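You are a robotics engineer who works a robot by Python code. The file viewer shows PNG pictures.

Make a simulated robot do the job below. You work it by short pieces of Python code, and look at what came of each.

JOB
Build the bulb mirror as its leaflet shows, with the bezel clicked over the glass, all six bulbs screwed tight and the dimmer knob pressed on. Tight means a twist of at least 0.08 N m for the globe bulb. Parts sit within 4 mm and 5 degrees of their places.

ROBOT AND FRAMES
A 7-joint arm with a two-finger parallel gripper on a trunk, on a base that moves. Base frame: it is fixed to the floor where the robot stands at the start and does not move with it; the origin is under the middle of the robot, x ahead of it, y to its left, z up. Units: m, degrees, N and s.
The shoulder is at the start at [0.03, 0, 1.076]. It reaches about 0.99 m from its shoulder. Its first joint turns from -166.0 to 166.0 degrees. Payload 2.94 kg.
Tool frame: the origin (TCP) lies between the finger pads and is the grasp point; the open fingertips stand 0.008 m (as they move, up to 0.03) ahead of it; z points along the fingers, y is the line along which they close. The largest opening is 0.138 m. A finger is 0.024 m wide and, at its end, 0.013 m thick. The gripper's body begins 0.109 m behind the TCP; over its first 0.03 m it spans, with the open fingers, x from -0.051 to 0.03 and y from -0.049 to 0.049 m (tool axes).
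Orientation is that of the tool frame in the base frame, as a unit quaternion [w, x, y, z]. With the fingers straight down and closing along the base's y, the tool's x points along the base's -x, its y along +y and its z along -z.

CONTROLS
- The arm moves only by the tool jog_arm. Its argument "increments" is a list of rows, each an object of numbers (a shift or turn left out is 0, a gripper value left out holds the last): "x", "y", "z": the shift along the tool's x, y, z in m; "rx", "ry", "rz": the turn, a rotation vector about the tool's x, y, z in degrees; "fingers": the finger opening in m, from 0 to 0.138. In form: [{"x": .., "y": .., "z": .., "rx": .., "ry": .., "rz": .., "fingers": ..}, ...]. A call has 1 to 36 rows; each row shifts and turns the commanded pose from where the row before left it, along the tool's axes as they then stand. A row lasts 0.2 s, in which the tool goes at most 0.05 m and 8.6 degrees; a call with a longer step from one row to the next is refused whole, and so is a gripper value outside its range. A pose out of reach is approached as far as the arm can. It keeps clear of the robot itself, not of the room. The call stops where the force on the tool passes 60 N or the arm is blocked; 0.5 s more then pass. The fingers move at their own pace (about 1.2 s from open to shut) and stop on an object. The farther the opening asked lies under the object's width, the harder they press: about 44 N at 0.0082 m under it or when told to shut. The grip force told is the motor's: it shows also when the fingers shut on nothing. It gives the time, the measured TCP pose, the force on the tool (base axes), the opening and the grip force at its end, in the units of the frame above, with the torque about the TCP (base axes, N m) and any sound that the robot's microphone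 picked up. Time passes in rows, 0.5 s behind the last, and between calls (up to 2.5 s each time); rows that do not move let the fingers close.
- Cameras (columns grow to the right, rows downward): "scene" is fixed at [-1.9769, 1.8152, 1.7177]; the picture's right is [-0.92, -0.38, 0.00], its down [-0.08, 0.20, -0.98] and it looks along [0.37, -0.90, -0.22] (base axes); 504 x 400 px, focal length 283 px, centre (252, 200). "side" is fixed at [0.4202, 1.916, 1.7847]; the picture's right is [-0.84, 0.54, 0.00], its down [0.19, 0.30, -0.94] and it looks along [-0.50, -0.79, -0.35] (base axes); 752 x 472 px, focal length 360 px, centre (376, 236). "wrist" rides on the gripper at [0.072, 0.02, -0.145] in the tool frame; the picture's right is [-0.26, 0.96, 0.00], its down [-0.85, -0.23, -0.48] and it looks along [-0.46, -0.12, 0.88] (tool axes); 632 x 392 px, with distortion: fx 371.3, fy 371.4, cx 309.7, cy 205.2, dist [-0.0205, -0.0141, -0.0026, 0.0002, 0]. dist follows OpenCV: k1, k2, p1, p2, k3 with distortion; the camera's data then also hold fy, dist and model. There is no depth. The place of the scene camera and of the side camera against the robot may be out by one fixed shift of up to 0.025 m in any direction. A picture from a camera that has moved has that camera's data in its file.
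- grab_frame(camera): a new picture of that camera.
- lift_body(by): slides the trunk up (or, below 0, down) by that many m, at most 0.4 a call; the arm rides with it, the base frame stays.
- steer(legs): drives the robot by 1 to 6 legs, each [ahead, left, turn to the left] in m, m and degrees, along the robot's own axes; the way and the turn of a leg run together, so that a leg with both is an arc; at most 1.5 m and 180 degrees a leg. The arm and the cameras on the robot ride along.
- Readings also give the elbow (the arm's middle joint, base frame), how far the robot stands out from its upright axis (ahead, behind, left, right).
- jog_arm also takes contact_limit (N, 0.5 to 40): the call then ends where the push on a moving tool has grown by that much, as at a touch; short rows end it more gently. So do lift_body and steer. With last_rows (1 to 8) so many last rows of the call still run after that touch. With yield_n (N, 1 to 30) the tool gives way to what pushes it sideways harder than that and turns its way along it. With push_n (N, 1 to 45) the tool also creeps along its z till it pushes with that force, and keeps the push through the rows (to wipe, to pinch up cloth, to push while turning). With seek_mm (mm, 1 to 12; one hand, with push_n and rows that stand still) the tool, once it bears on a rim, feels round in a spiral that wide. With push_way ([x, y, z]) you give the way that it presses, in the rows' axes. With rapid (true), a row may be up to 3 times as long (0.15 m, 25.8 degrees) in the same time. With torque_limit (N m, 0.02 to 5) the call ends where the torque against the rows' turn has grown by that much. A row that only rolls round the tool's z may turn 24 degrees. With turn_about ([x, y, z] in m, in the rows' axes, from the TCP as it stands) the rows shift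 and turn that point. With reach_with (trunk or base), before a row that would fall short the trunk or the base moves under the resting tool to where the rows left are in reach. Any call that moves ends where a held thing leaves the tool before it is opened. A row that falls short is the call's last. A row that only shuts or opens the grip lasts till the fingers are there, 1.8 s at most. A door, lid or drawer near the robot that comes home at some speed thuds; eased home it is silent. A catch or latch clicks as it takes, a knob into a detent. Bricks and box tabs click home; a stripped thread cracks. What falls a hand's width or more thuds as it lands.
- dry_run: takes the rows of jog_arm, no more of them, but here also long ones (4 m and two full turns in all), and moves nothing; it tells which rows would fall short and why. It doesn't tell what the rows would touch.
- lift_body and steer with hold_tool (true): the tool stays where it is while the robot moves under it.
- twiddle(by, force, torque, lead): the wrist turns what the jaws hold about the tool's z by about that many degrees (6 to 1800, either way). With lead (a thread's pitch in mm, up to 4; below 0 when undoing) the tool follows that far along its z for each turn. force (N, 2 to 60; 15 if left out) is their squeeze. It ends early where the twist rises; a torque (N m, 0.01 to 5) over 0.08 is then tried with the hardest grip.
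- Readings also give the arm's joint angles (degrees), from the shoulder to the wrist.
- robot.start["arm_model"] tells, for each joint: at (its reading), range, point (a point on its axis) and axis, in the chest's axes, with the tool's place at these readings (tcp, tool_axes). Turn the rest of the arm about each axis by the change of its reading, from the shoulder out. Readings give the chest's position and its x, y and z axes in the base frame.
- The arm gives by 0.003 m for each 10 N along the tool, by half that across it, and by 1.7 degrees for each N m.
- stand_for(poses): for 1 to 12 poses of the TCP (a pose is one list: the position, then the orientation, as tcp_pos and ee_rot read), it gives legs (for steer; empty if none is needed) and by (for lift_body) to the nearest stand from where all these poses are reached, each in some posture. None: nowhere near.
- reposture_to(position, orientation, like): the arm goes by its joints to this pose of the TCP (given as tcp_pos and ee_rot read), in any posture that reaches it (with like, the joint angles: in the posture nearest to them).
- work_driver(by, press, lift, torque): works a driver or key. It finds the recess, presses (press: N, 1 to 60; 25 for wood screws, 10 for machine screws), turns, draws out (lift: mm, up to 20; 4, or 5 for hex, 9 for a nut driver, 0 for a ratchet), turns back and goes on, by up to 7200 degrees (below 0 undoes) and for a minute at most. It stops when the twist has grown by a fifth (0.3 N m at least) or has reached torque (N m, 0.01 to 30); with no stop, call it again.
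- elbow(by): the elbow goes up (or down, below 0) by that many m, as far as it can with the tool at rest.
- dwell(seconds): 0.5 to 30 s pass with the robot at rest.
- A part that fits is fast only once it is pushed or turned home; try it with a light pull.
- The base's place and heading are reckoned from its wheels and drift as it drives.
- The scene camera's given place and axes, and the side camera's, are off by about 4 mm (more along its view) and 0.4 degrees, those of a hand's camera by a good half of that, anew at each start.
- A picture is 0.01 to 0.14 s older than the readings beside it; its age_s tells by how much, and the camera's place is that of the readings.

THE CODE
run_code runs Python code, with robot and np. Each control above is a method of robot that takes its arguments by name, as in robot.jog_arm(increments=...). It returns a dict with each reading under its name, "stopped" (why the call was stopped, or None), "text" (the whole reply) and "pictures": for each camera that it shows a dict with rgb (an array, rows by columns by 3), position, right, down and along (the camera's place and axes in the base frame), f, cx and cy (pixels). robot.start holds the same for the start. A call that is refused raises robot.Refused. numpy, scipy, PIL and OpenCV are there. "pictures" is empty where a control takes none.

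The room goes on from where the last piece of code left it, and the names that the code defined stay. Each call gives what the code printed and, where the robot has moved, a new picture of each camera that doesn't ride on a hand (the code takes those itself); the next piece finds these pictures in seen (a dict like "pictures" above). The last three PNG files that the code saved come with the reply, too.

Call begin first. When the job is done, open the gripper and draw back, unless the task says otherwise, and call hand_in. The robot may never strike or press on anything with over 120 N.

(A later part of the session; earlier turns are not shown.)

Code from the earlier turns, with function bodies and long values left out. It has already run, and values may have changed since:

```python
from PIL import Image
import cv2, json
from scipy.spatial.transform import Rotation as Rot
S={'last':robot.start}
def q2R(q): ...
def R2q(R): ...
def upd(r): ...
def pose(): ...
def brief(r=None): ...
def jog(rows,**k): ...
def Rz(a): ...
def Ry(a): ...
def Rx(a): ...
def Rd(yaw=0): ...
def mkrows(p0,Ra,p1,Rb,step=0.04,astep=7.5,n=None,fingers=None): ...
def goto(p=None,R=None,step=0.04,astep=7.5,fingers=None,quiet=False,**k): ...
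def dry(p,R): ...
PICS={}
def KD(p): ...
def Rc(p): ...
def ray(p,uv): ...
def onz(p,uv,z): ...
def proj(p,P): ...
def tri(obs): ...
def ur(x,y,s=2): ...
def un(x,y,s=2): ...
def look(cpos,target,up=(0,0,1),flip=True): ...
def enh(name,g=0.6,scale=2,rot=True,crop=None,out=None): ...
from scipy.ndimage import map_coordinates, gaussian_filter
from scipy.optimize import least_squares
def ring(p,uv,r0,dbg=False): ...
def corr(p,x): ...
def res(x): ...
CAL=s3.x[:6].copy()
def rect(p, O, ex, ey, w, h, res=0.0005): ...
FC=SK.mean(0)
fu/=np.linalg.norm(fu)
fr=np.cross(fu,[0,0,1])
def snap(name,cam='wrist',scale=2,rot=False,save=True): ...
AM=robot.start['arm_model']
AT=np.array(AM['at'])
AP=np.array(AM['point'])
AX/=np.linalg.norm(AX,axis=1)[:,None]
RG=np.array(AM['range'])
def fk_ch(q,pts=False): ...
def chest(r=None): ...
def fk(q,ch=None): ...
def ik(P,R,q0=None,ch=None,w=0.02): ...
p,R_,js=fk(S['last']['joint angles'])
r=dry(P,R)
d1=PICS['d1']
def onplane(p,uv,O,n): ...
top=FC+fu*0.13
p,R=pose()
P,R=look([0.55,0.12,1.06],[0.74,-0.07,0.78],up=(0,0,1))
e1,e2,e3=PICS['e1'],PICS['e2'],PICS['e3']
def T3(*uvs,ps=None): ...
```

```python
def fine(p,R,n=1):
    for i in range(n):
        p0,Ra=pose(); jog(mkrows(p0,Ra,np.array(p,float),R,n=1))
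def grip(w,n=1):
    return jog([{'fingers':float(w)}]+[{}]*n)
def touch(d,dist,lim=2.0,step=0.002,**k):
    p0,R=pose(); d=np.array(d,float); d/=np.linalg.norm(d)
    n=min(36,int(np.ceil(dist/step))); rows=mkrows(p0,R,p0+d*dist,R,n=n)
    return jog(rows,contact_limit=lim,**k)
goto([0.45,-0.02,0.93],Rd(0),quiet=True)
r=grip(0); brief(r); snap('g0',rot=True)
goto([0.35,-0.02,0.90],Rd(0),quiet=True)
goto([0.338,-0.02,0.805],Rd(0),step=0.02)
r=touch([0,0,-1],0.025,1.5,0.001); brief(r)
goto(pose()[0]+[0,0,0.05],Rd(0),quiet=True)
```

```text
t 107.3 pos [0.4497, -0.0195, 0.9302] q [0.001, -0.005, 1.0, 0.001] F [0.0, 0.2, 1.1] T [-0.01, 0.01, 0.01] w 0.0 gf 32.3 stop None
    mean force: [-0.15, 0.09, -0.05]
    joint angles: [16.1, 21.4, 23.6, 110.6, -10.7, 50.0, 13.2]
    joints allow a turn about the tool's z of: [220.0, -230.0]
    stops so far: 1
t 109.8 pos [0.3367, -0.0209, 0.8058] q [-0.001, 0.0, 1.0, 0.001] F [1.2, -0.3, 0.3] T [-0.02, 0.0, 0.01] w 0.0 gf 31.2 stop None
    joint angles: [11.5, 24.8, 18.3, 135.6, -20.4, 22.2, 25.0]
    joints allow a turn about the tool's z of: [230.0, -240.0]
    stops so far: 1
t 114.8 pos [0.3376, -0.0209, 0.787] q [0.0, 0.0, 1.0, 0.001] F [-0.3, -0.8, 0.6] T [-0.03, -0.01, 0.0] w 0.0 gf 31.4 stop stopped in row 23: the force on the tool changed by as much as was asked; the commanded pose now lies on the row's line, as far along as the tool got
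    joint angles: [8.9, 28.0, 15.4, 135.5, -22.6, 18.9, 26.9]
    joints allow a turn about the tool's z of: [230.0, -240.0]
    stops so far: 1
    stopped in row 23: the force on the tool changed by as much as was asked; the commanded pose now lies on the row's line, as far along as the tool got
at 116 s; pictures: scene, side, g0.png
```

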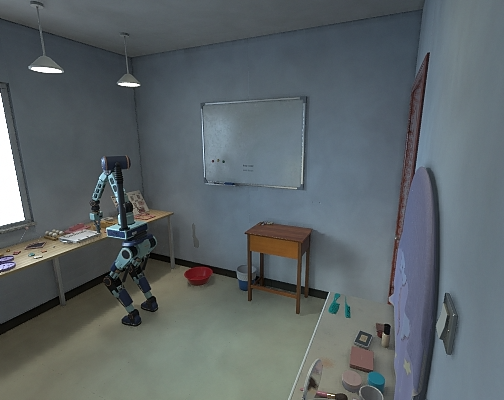

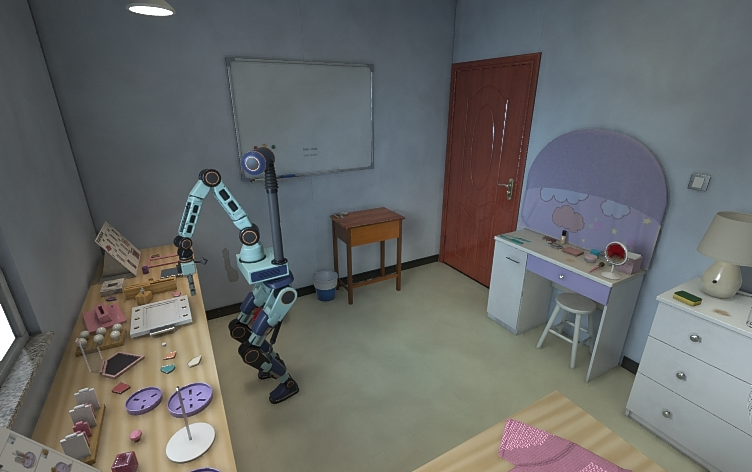

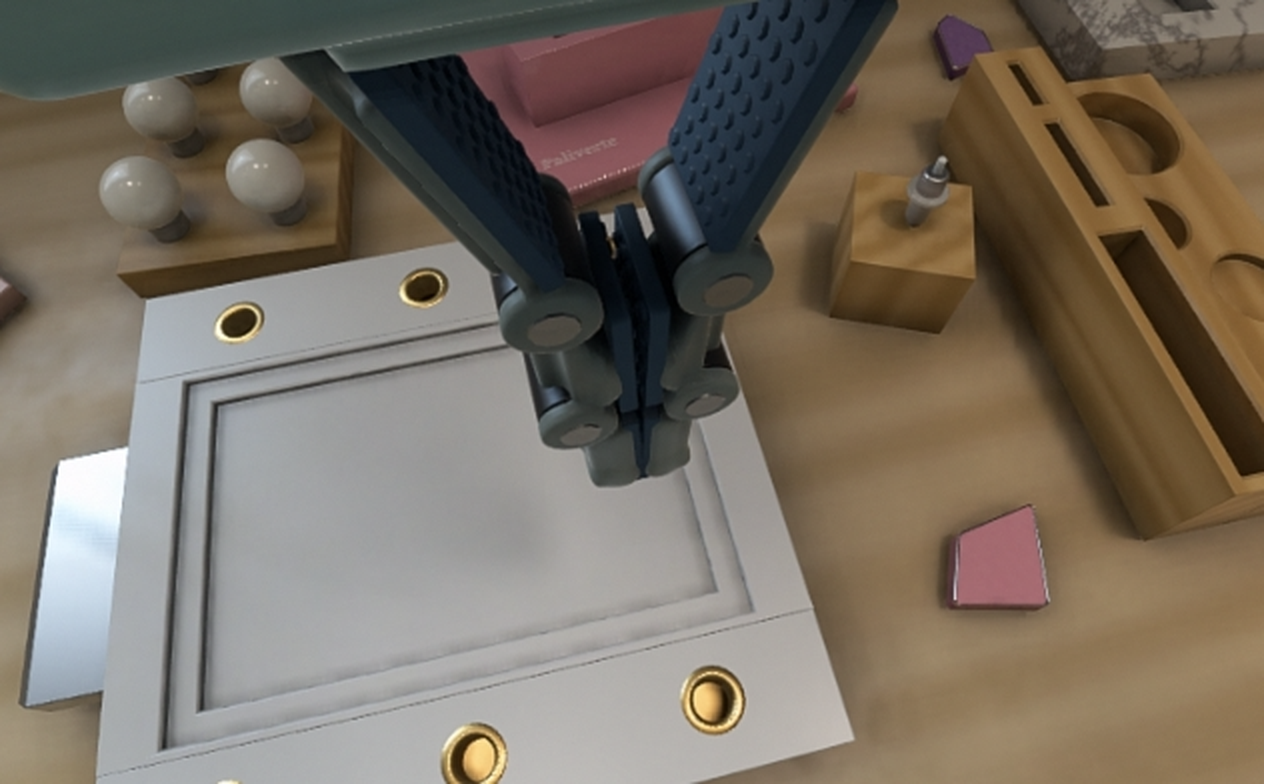

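```python
def FP(r_,u_,z=None):
    P=FC+fr*r_+fu*u_
    if z is not None: P[2]=z
    return P
YF=np.degrees(np.arctan2(-fr[1],-fr[0])); print(YF)
for nm,(a,b) in dict(face=(0.085,0.042),step=(0.0585,0.042),floor=(0.0,0.042),floor2=(0.0,-0.04)).items():
    goto(FP(a,b,0.835),Rd(YF),quiet=True); goto(FP(a,b,0.823),Rd(YF),quiet=True)
    r=touch([0,0,-1],0.022,2.0,0.0007); z=r['tcp_pos']; r=jog([{},{},{}])
    print(nm,z,r['tcp_pos'],fk(r['joint angles'])[0],r.get('mean force'))
    goto(pose()[0]+[0,0,0.025],Rd(YF),quiet=True)
```

```text
-1.7094942649900182
face [0.4093, 0.0089, 0.8176] [0.4093, 0.0089, 0.8177] [0.4096 0.0087 0.819 ] [0.05, -0.1, -0.04]
step [0.4389, 0.0076, 0.8131] [0.4388, 0.0076, 0.8131] [0.4381 0.0076 0.815 ] [0.13, -0.45, 0.0]
floor [0.4951, 0.0081, 0.8101] [0.4951, 0.0081, 0.8101] [0.4945 0.0069 0.8113] [-0.2, -0.48, 0.13]
floor2 [0.4955, 0.0889, 0.8113] [0.4955, 0.0889, 0.8113] [0.4962 0.09   0.8113] [0.05, -0.11, 0.13]
at 142 s; pictures: scene, side
```

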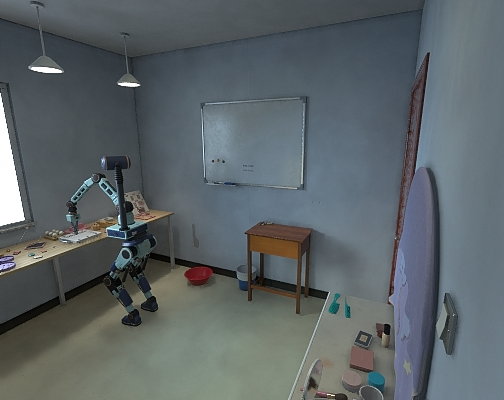

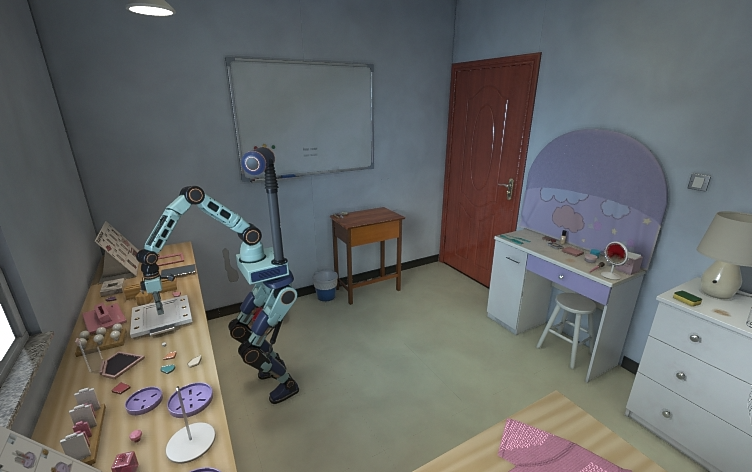

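```python
TIP={}
for w in [0.02,0.036,0.05,0.075,0.10,0.124,0.136]:
    goto(FP(0.083,0.0,0.835),Rd(YF),quiet=True,fingers=w); grip(w,1)
    est=0.027-0.019*(w/0.138)**2
    goto(FP(0.083,0.0,0.7905+est+0.007),Rd(YF),quiet=True)
    r=touch([0,0,-1],0.016,2.0,0.0007)
    TIP[w]=r['tcp_pos'][2]-0.7905
    print(w,r['grip_width'],round(TIP[w],4),round(fk(r['joint angles'])[0][2]-0.7905,4),bool(r['stopped']))
    goto(pose()[0]+[0,0,0.02],Rd(YF),quiet=True)
```

```text
0.02 0.0202 0.0306 0.0316 True
0.036 0.0362 0.031 0.0322 True
0.05 0.0499 0.0311 0.0316 True
0.075 0.0751 0.0298 0.03 True
0.1 0.1004 0.0241 0.0256 True
0.124 0.1241 0.0161 0.0168 True
0.136 0.1358 0.0103 0.0116 True
at 171 s; pictures: scene, side
```

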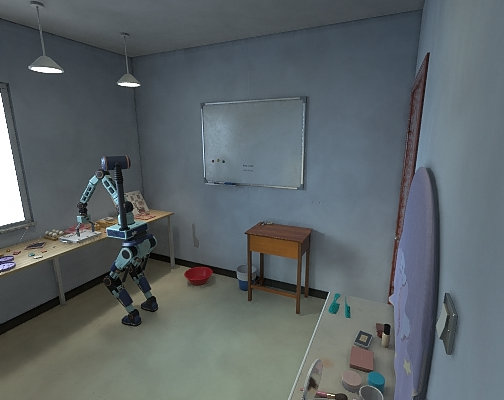

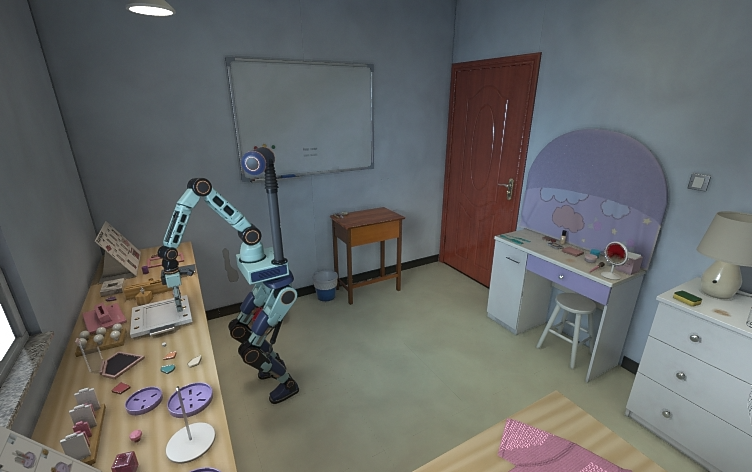

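```python
def tipoff(w): return float(np.interp(w,[0,0.01,0.02,0.036,0.05,0.075,0.1,0.124,0.138],[0.027,0.0288,0.0301,0.0308,0.0308,0.029,0.024,0.0157,0.009]))
goto([0.42,0.03,0.93],Rd(0),quiet=True,fingers=0.138)
P,R=look([0.47,0.33,0.97],[0.50,0.19,0.78],up=(0,-1,0)); print(P); goto(P+[0,0,0.07],R,quiet=True); goto(P,R); snap('t1',save=False); enh('t1',0.9,3,crop=(130,60,480,330))
goto(P+[0,0,0.1],R,quiet=True)
goto([0.55,0.0,0.97],Rd(0),quiet=True)
for i,(c,u) in enumerate([([0.67,-0.10,1.06],(1,0.2,0)),([0.60,-0.12,1.02],(1,0.2,0)),([0.64,-0.20,1.03],(1,1,0)),([0.62,0.01,1.03],(1,-0.7,0))]):
    P,R=look(c,[0.735,-0.095,0.81],up=u); q,e,_=ik(P,R); print(P,e)
    r=goto(P,R,quiet=True); print(r['joint angles'],np.round(pose()[0]-P,4)); snap('s%d'%i,save=False)
M=np.vstack([np.hstack([PICS['s%d'%(2*j+k)]['rgb'][::-1,::-1] for k in range(2)]) for j in range(2)])
Image.fromarray(np.clip(M*1.4,0,255).astype(np.uint8)).save('m.png')
enh('s0',0.8,4,crop=(170,90,480,290))
```

```text
[0.4921 0.2367 0.8387]
t 175.7 pos [0.4924, 0.2351, 0.8362] q [0.102, 0.608, 0.787, -0.009] F [-0.3, 1.0, 0.1] T [0.0, 0.02, -0.01] w 0.1358 gf 0.0 stop None
    joint angles: [-35.8, 43.4, -0.2, 89.5, -15.9, 45.9, 122.7]
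    joints allow a turn about the tool's z of: [100.0, -320.0]
    stops so far: 1
[ 0.7079 -0.0961  0.902 ] 16.343236279573308
[3.2, 75.5, 21.0, 11.5, -22.7, 103.6, -17.6] [-0.041   0.0234  0.0178]
[ 0.6848 -0.103   0.8824] 0.012370302672149676
[14.3, 57.3, 21.1, 55.7, -19.1, 65.1, -22.1] [-0.0011  0.0034  0.0016]
[ 0.6963 -0.1355  0.8918] 0.008697756696183277
[18.2, 65.8, 27.9, 38.8, -21.4, 77.7, -61.2] [ 0.0001 -0.0016 -0.0005]
[ 0.6881 -0.051   0.8956] 0.006420708624919412
[0.0, 58.8, 7.2, 48.4, -15.2, 71.9, 29.0] [-0.0003  0.0013 -0.0001]
at 186 s; pictures: scene, side, t1.png, m.png, s0.png
```

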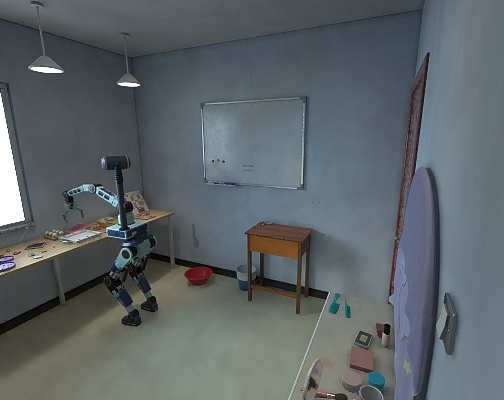

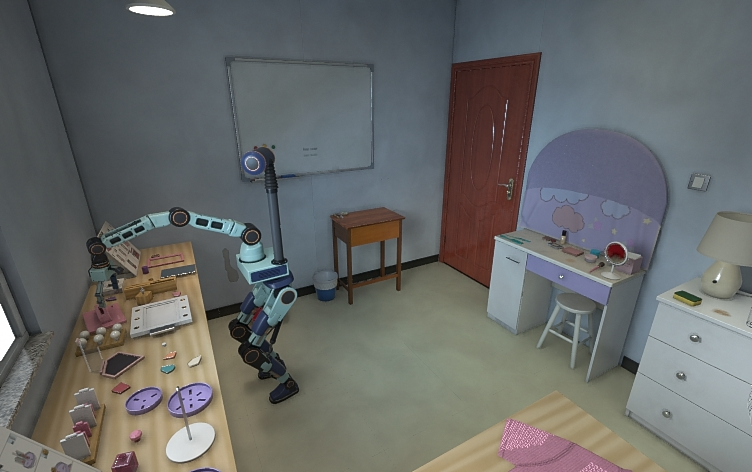

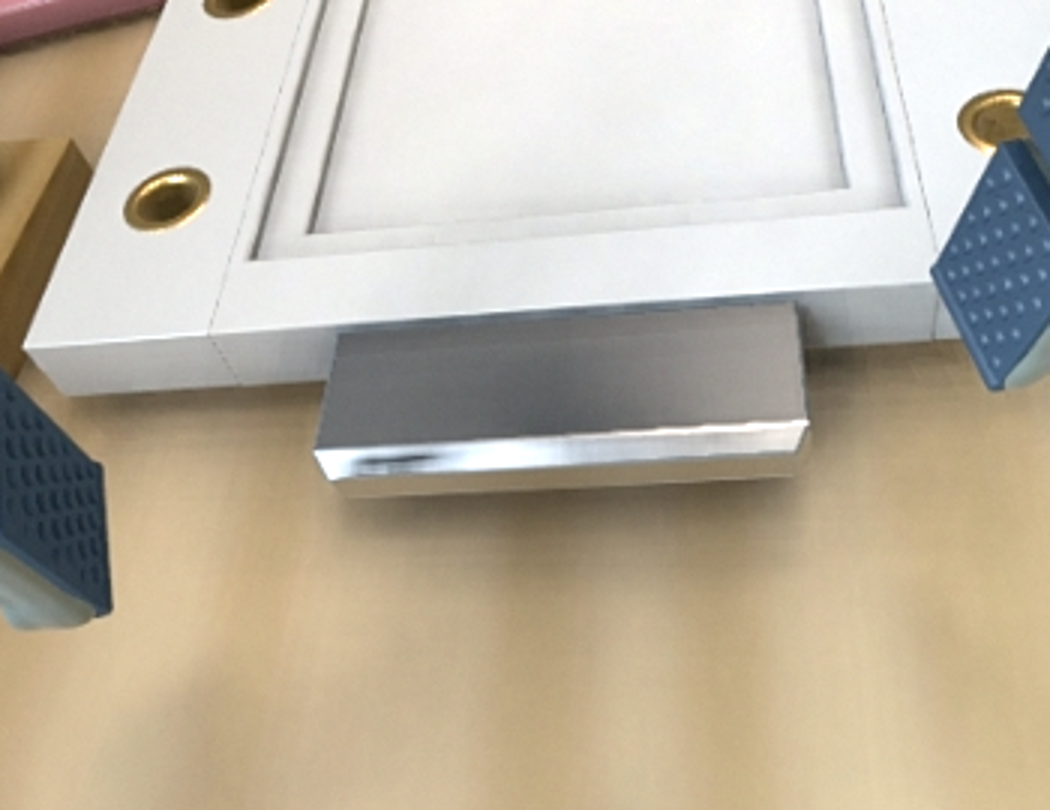

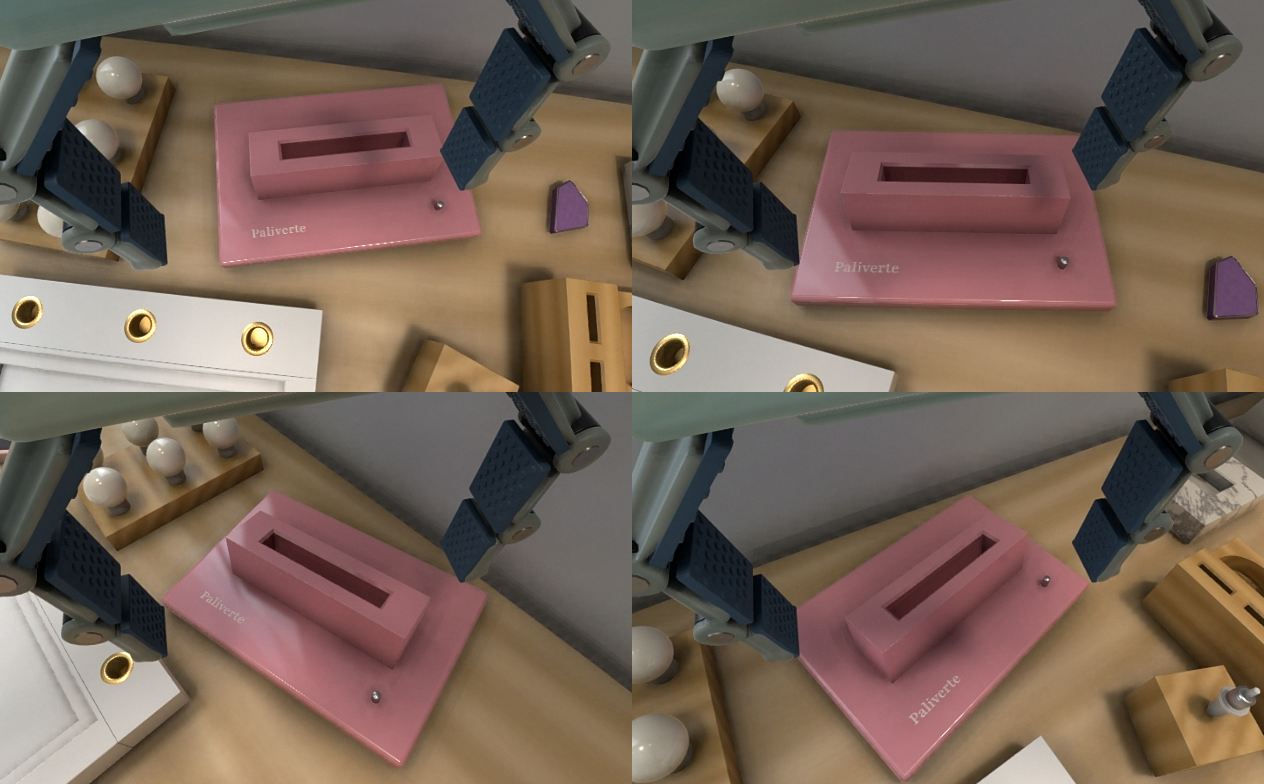

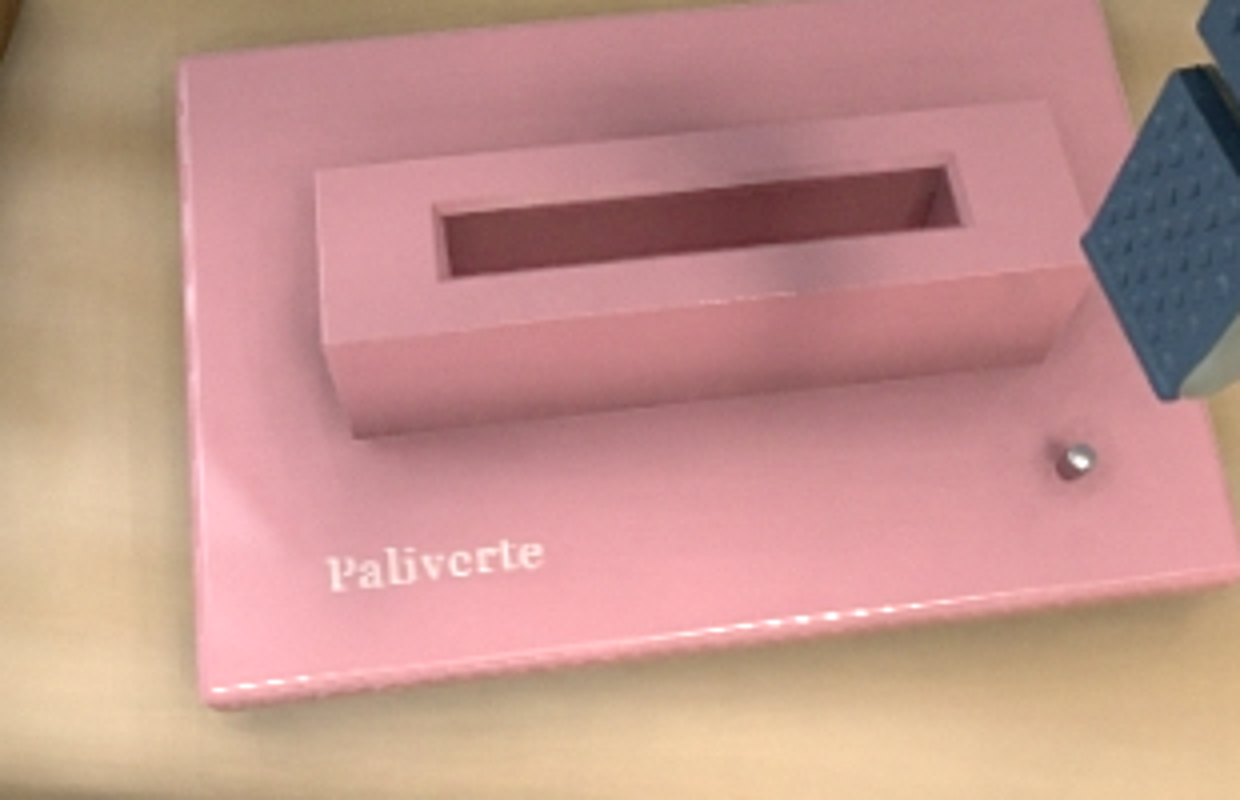

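```python
def grad_search(p,A,B,rng=3.0,n=None,pol=0,chan=None,trim=0.08,ming=2.0,mask=None):
    im=p.setdefault('_f',gaussian_filter(p['rgb'].astype(float),(0.6,0.6,0)))
    ab=proj(p,np.array([A,B])); L=np.linalg.norm(ab[1]-ab[0]); n=n or int(np.clip(L/6,3,25))
    ts=np.linspace(trim,1-trim,n); Ps=A+(B-A)*ts[:,None]; uv=proj(p,Ps); uv2=proj(p,Ps+(B-A)*0.01)
    out=[]
    ss=np.arange(-rng,rng+.01,0.25)
    for t,u,u2 in zip(ts,uv,uv2):
        d=(u2-u)/np.linalg.norm(u2-u); nn=np.array([-d[1],d[0]])
        if not(4<u[0]<627 and 4<u[1]<387): continue
        if mask is not None and mask[int(u[1]),int(u[0])]: continue
        prof=0
        for o in (-1.5,0,1.5):
            X=u+d*o+ss[:,None]*nn
            prof=prof+np.stack([map_coordinates(im[...,c],[X[:,1],X[:,0]],order=1) for c in range(3)],1)/3
        g=(prof[4:]-prof[:-4]); 
        g=np.linalg.norm(g,axis=1) if chan is None else np.abs(g@np.array(chan,float))
        k=np.argmax(g)
        if k==0 or k==len(g)-1 or g[k]<ming: continue
        lo=k;hi=k
        while lo>0 and g[lo-1]>0.7*g[k]: lo-=1
        while hi<len(g)-1 and g[hi+1]>0.7*g[k]: hi+=1
        ww=g[lo:hi+1]-0.7*g[k]; s=(ss[2:-2][lo:hi+1]*ww).sum()/ww.sum()
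        out.append((t,u+nn*s,nn))
    return out
def fit_edges(model,x0,pics,rngs=(4,2.5,2),prior=None,pvn=True,masks=None,sel=None,verbose=True,ming=2.0):
    x=np.array(x0,float); nx=len(x); npv=len(pics); pv=np.zeros((npv,6))
    for rng in rngs:
        M=[]
        for i,p in enumerate(pics):
            pc=corr(p,pv[i]); E=model(x)
            for k,(A,B) in enumerate(E):
                if sel is not None and not sel(i,k): continue
                o=grad_search(pc,np.array(A),np.array(B),rng,mask=None if masks is None else masks[i],ming=ming)
                if '_f' in pc: p['_f']=pc['_f']
                for t,u,nn in o: M.append((i,k,t,u[0],u[1],nn[0],nn[1]))
        M=np.array(M); I=M[:,0].astype(int);Kk=M[:,1].astype(int)
        def f(z):
            E=np.array(model(z[:nx])); Pw=E[Kk,0]+(E[Kk,1]-E[Kk,0])*M[:,2:3]; r=np.zeros(len(M))
            for i,p in enumerate(pics):
                m=I==i
                if m.any():
                    pc=corr(p,z[nx+6*i:nx+6*i+6]) if pvn else p
                    r[m]=((proj(pc,Pw[m])-M[m,3:5])*M[m,5:7]).sum(1)
            r=r/0.3; r=np.sign(r)*np.sqrt(np.log1p(r*r))*0.6
            ex=list((z[nx:].reshape(-1,6)/([0.0004]*3+[np.radians(0.06)]*3)).ravel()) if pvn else []
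            if prior is not None: ex+=list((z[:nx]-np.array(x0))/np.array(prior))
            return np.r_[r,ex]
        z0=np.r_[x,pv.ravel()] if pvn else x
        sc=np.r_[np.minimum(np.array(prior),1.0) if prior is not None else np.ones(nx)*1e-3,np.ones(len(z0)-nx)*1e-3]
        s=least_squares(f,z0,x_scale=sc,max_nfev=30); x=s.x[:nx]
        if pvn: pv=s.x[nx:].reshape(-1,6)
    rr=np.sqrt(np.expm1((s.fun[:len(M)]/0.6)**2))*0.3
    if verbose: print('n',len(M),'median px',np.median(rr).round(2),'inl',(rr<0.6).mean().round(2))
    return x,[corr(p,pv[i]) for i,p in enumerate(pics)]
def overlay(p,E,scale=3,crop=None,rot=True,g=0.8,pts=None):
    im=p['rgb'].astype(float)/255; im=(np.clip(im/np.percentile(im,99.5),0,1)**g*255).astype(np.uint8)
    im=cv2.resize(im,None,fx=scale,fy=scale,interpolation=cv2.INTER_CUBIC)
    for A,B in E:
        Ps=np.linspace(A,B,30)
        Ps=Ps[(Ps-p['position'])@p['along']>0.03]
        if len(Ps)==0: continue
        for u in (proj(p,Ps)+.5)*scale-.5:
            if abs(u).max()<5000: cv2.circle(im,(int(round(u[0])),int(round(u[1]))),1,(0,255,0),-1)
    if pts is not None:
        for u in (proj(p,np.array(pts))+.5)*scale-.5: cv2.drawMarker(im,(int(round(u[0])),int(round(u[1]))),(255,0,0),cv2.MARKER_CROSS,12,1)
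    if crop is not None: im=im[crop[1]*scale:crop[3]*scale,crop[0]*scale:crop[2]*scale]
    if rot: im=im[::-1,::-1]
    return np.ascontiguousarray(im)
def rectE(O,a,b,ha,hb):
    c=[O-a*ha-b*hb,O+a*ha-b*hb,O+a*ha+b*hb,O-a*ha+b*hb]; return [(c[i],c[(i+1)%4]) for i in range(4)]
def axes(yaw,tilt):
    r=Rz(yaw)@np.array([0,-1.,0]); b=Rz(yaw)@np.array([1.,0,0]); t=np.radians(tilt)
    u=np.array([0,0,1.])*np.cos(t)+b*np.sin(t); n=np.cross(r,u); return r,u,n
def basemodel(x):
    O=x[:3]; r,u,n=axes(x[3],x[4]); E=rectE(O,r,n,x[5],x[6])
    E+=rectE(O-u*x[9],r,n,x[7],x[8])[:1]   # rear inner edge of the slot
    E+=[(O-u*x[9]+r*s*x[7]-n*x[8],O-u*x[9]+r*s*x[7]+n*x[8]*0.6) for s in (-1,1)]
    E+=[(O-r*x[7]+n*(x[8]+x[9]),O+r*x[7]+n*(x[8]+x[9]))]
    c=[O+r*s*x[5]+n*x[6] for s in (-1,1)]; d=[k-u*(k[2]-x[10])/u[2] for k in c]
    E+=[(c[0],d[0]),(c[1],d[1]),(d[0],d[1])]
    return E
BP=[PICS[k] for k in ['e1','e2','e3','s0','s1','s2','s3']]
x0=[0.7405,-0.093,0.8168,11.6,10,0.075,0.02,0.051,0.006,0.0015,0.78]
xb,BPc=fit_edges(basemodel,x0,BP,rngs=(3,2,1.75),prior=[.005,.005,.005,2,3,.003,.003,.002,.002,.001,.003])
print(xb)
E=basemodel(xb)
def cropat(p,P,w,h):
    u=proj(p,P)[0]; x=int(np.clip(u[0]-w/2,0,632-w));y=int(np.clip(u[1]-h/2,0,392-h)); return (x,y,x+w,y+h)
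Image.fromarray(np.vstack([np.hstack([overlay(BPc[k],E,3,cropat(BPc[k],xb[:3],240,170)) for k in ks]) for ks in [(3,4),(5,6)]])).save('m.png')
```

```text
n 922 median px 0.11 inl 0.98
[ 0.7421 -0.0929  0.8167 11.0993  8.86    0.0746  0.0199  0.0503  0.007   0.0015  0.7788]
at 186 s; pictures: m.png
```

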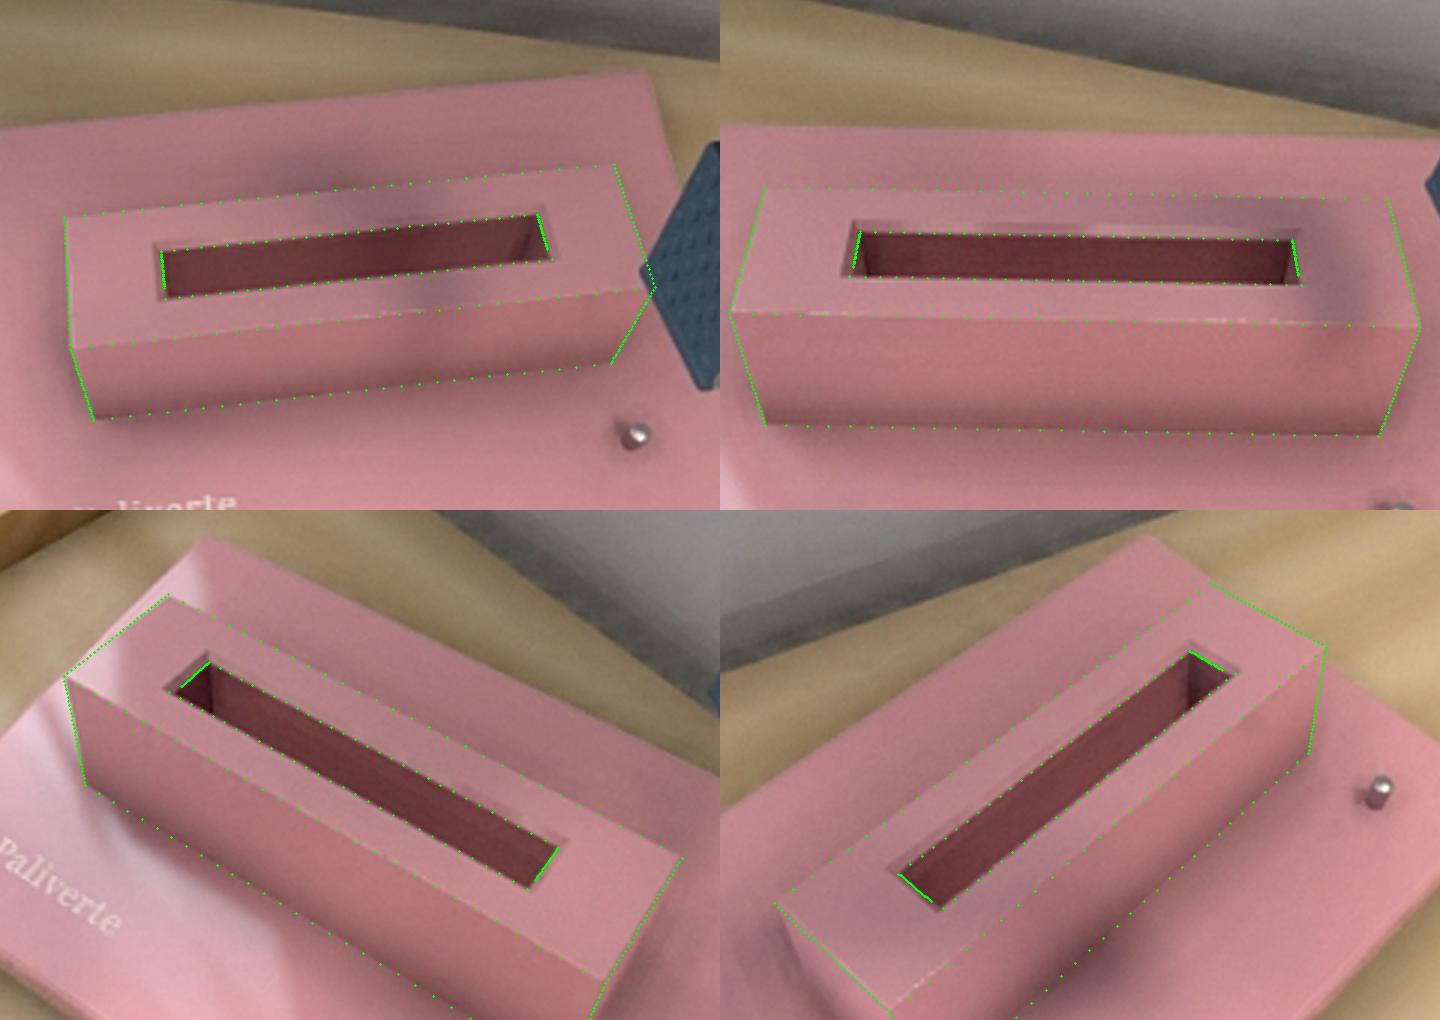

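```python
Z=np.array([0,0,1.])
def framemodel0(x):
    O=x[:3]; r=Rz(x[3])@np.array([-1.,0,0]); u=np.cross(Z,r)
    E=rectE(O,r,u,x[4],x[5])
    T=O-Z*x[6]; a=T-u*(x[5]+0.006); b=T-u*x[7]
    E+=[(a-r*x[8],b-r*x[8]),(a+r*x[8],b+r*x[8]),(b-r*x[8],b+r*x[8])]
    return E
def fingermask(p):
    im=p['rgb'].astype(int); m=((im[...,2]>im[...,0]+12)&(im.max(2)<150))|((im[...,1]>im[...,0]+6)&(im.max(2)<170))
    m=cv2.morphologyEx(m.astype(np.uint8),cv2.MORPH_OPEN,np.ones((3,3))); return cv2.dilate(m,np.ones((13,13)))>0
FM=np.zeros((392,632),np.uint8)
for poly in [[(0,0),(760,0),(345,72),(200,75),(198,120),(130,235),(235,350),(325,425),(330,530),(270,542),(200,505),(115,500),(110,440),(0,410)],[(1020,0),(1020,50),(945,185),(885,298),(925,380),(975,370),(1090,275),(1125,160),(1232,120),(1230,60),(1170,0)]]:
    cv2.fillPoly(FM,[np.array([ur(*q) for q in poly]).round().astype(np.int32)],1)
FM=cv2.dilate(FM,np.ones((11,11)))>0
ps=[PICS['t1']]+[corr(PICS['c%d'%i],CAL) for i in (0,2,4,6,9,10,13,14)]
xf,psc=fit_edges(framemodel0,[*FC,YF,0.125,0.13,0.003,0.162,0.05],ps,rngs=(4,2.5,2),prior=[.003,.003,.003,1,.002,.002,.003,.004,.002],masks=[FM]*9)
print(xf)
t1=psc[0]
def tc(x,y): return (631.5-((x+.5)/3+130),391.5-((y+.5)/3+60))
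uu=np.cross(Z,Rz(xf[3])@np.array([-1.,0,0])); rr=np.cross(uu,Z)
for uv in [(315,451),(328,478),(337,497)]:
    P=onplane(t1,tc(*uv),xf[:3]-rr*0.049,rr); print((P-xf[:3])@uu,P[2]-xf[2])
Image.fromarray(overlay(t1,framemodel0(xf),3,(150,60,500,330))).save('m.png')
```

```text
n 805 median px 0.11 inl 0.93
[ 0.4967  0.049   0.7909 -1.6659  0.1249  0.13    0.0027  0.1608  0.0497]
-0.161766355843703 -0.0015751337961172895
-0.16294067250461586 -0.010261308288268545
-0.16385176843311353 -0.016584965541834973
at 186 s; pictures: m.png
```

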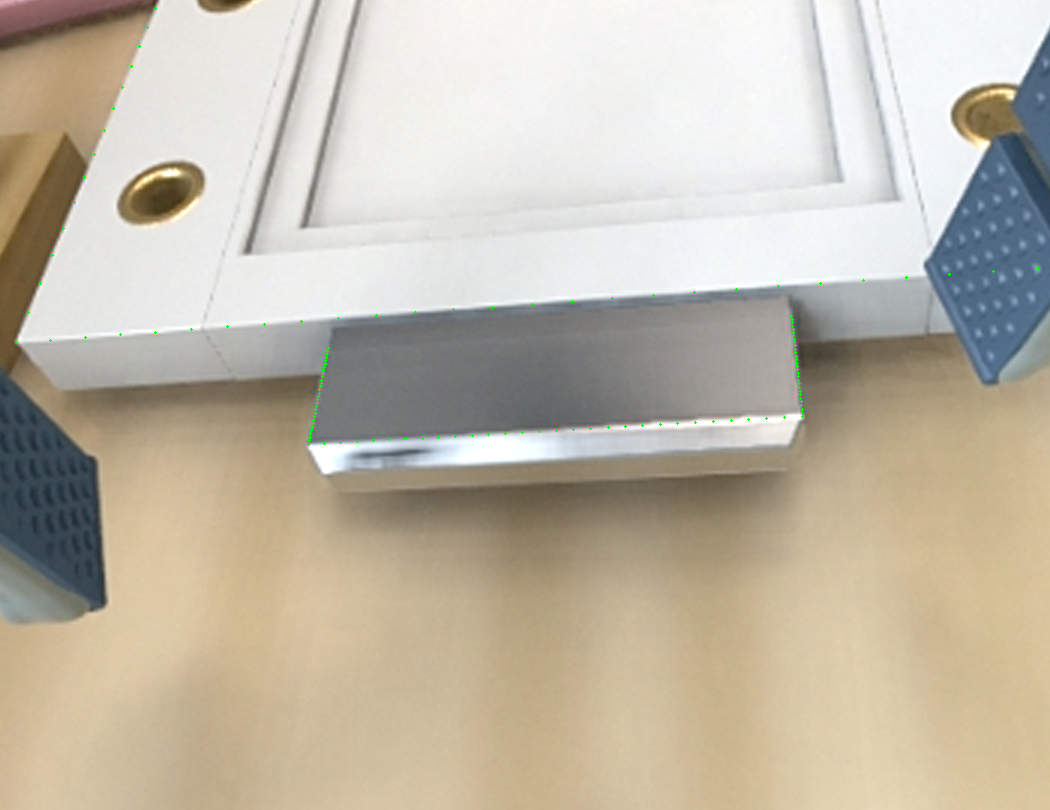

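```python
FC=xf[:3].copy(); YF=xf[3]; fr=Rz(YF)@np.array([-1.,0,0]); fu=np.cross(Z,fr)
goto([0.58,-0.05,0.95],Rd(YF),quiet=True)
goto(FP(0,0.11325,0.90),Rd(YF),quiet=True,fingers=0.046); grip(0.046)
goto(FP(0,0.11325,0.83),Rd(YF),quiet=True); fine(FP(0,0.11325,0.825),Rd(YF)); brief()
snap('g1',rot=True)
r=touch([0,0,-1],0.016,2.0,0.0006); brief(r); print(fk(r['joint angles'])[0])
snap('g2',rot=True)
```

```text
t 190.4 pos [0.4936, -0.0622, 0.8238] q [0.0, 0.014, 1.0, -0.001] F [-0.5, 0.8, 1.0] T [0.05, 0.0, -0.01] w 0.0455 gf 0.1 stop None
    joint angles: [13.0, 36.9, 14.6, 105.2, -13.8, 39.6, 11.7]
    joints allow a turn about the tool's z of: [220.0, -220.0]
    stops so far: 1
t 194.9 pos [0.4939, -0.063, 0.8129] q [-0.002, 0.018, 1.0, 0.001] F [1.0, 0.2, 0.5] T [-0.02, 0.05, 0.02] w 0.0455 gf 0.0 stop stopped in row 20: the force on the tool changed by as much as was asked; the commanded pose now lies on the row's line, as far along as the tool got
    joint angles: [12.6, 38.1, 14.0, 105.2, -14.0, 38.4, 12.3]
    joints allow a turn about the tool's z of: [220.0, -220.0]
    stops so far: 1
    stopped in row 20: the force on the tool changed by as much as was asked; the commanded pose now lies on the row's line, as far along as the tool got
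[ 0.4939 -0.0634  0.8136]
at 195 s; pictures: scene, side, g1.png, g2.png
```

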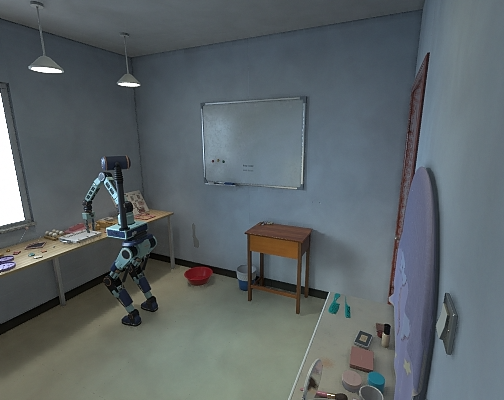

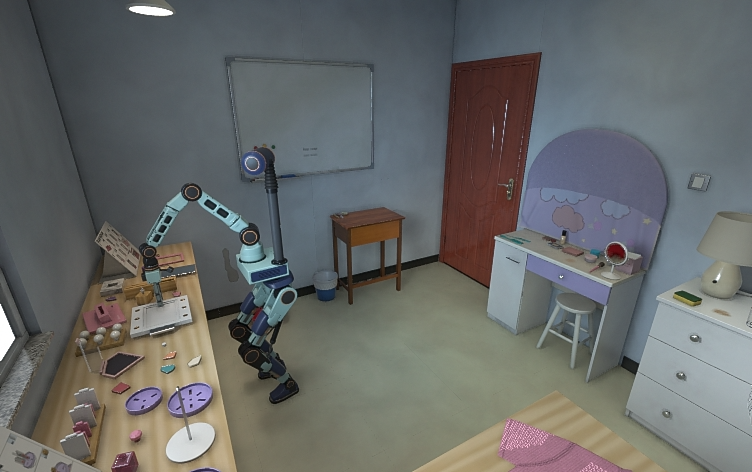

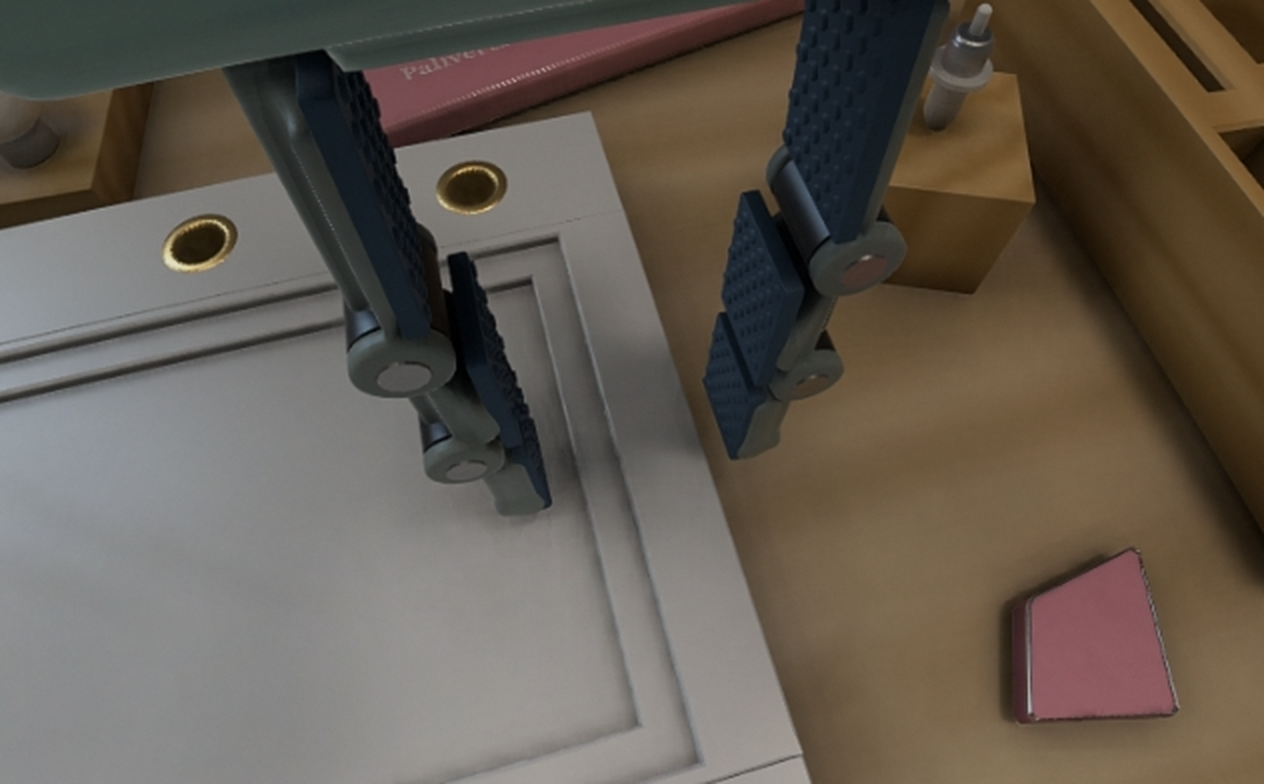

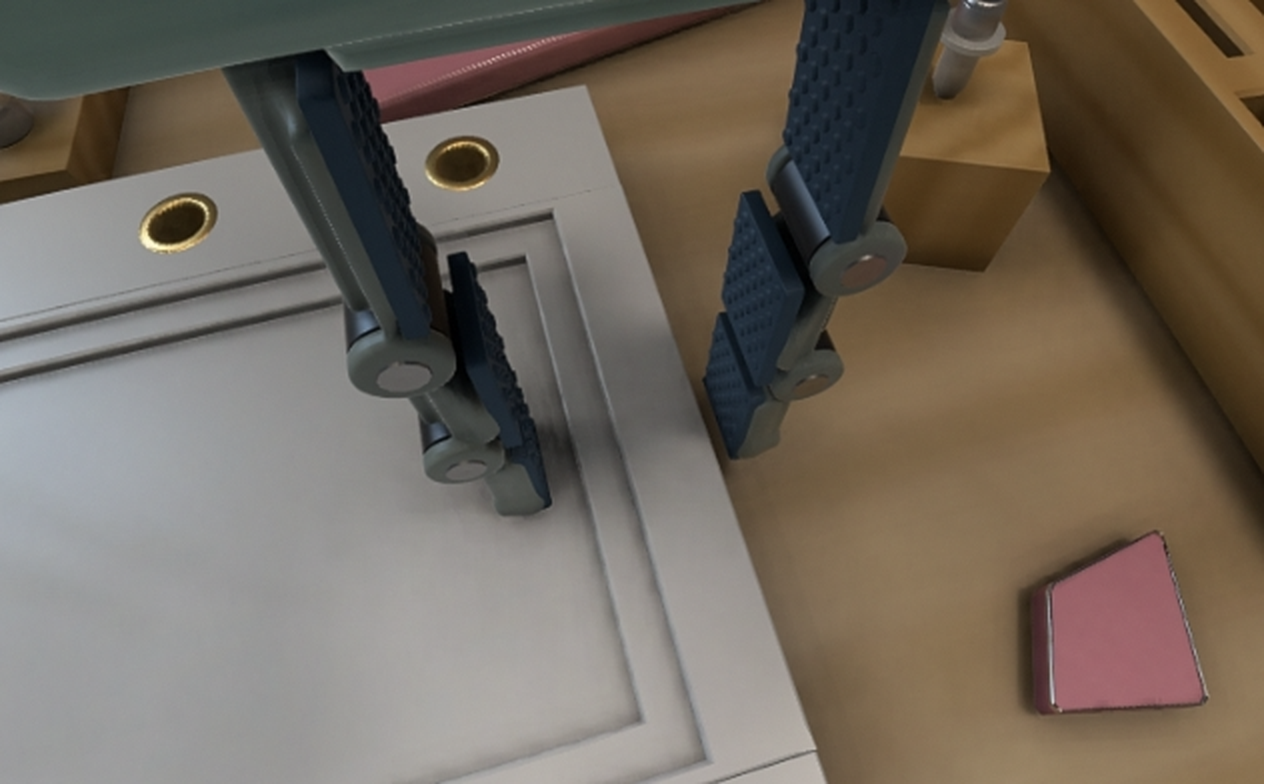

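```python
def still(n=4):
    r=jog([{}]*n); return r
def show(r,tag=''):
    print(tag,'pos',r['tcp_pos'],'q',r['ee_rot'],'Fm',r.get('mean force',r['force']),'T',r['ft_torque'],'w',r['grip_width'],'gf',r['grasp_force'],r['stopped'] or '', {k:v for k,v in r.items() if 'sound' in k or 'hear' in k})
r=jog([{'fingers':0.037},{}]); show(r)
r=jog([{'fingers':0.0},{},{},{}]); show(r); print(r['text'])
snap('g3',save=False)
for i in range(4):
    r=jog([{'z':-0.001},{'z':-0.001},{},{},{},{}]); show(r,i)
snap('g4',rot=True)
```

```text
pos [0.4938, -0.063, 0.8129] q [-0.002, 0.018, 1.0, 0.001] Fm [-0.14, 0.0, 0.27] T [0.0, 0.02, 0.02] w 0.0363 gf 0.1  {}
 pos [0.4937, -0.0631, 0.813] q [-0.001, 0.018, 1.0, 0.0] Fm [-0.29, -0.48, 0.36] T [0.07, 0.16, 0.07] w 0.0333 gf 43.5  {}
time: 197.0
tcp_pos: [0.4937, -0.0631, 0.813]
ee_rot: [-0.001, 0.018, 1.0, 0.0]
force: [-1.3, -0.9, 1.5]
mean force: [-0.29, -0.48, 0.36]
ft_torque: [0.07, 0.16, 0.07]
grip_width: 0.0333
grasp_force: 43.5
joint angles: [12.6, 38.1, 14.0, 105.2, -14.0, 38.4, 12.3]
elbow: [0.2548, -0.0967, 1.3385]
joints allow a turn about the tool's z of: [220.0, -220.0]
trunk travel left (down, up): [-0.297, 0.156]
robot x, y, heading: [-0.0208, -0.0541, 0.5]
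stands out: [0.567, 0.283, 0.283, 0.283]
chest position: [-0.0215, -0.0553, 1.0767]
chest axes: [[0.9999, 0.0121, 0.0], [-0.0121, 0.9999, 0.0001], [0.0, -0.0001, 1.0]]
stops so far: 1
0 pos [0.4937, -0.0632, 0.8149] q [-0.002, 0.017, 1.0, -0.002] Fm [-0.25, 0.08, -2.46] T [-0.03, 0.08, 0.01] w 0.0329 gf 43.6  {}
1 pos [0.4932, -0.063, 0.8156] q [-0.002, 0.018, 1.0, -0.005] Fm [-0.32, -0.25, -3.7] T [-0.3, 0.02, 0.03] w 0.0329 gf 44.0  {}
2 pos [0.4937, -0.0623, 0.8169] q [-0.001, 0.018, 1.0, -0.009] Fm [0.06, 0.14, -4.56] T [-0.59, -0.01, 0.02] w 0.0329 gf 43.4  {}
3 pos [0.4935, -0.0606, 0.8197] q [-0.001, 0.018, 1.0, -0.009] Fm [-0.06, 0.02, -4.75] T [-0.61, 0.03, 0.01] w 0.0329 gf 43.9  {}
at 202 s; pictures: scene, side, g4.png
```

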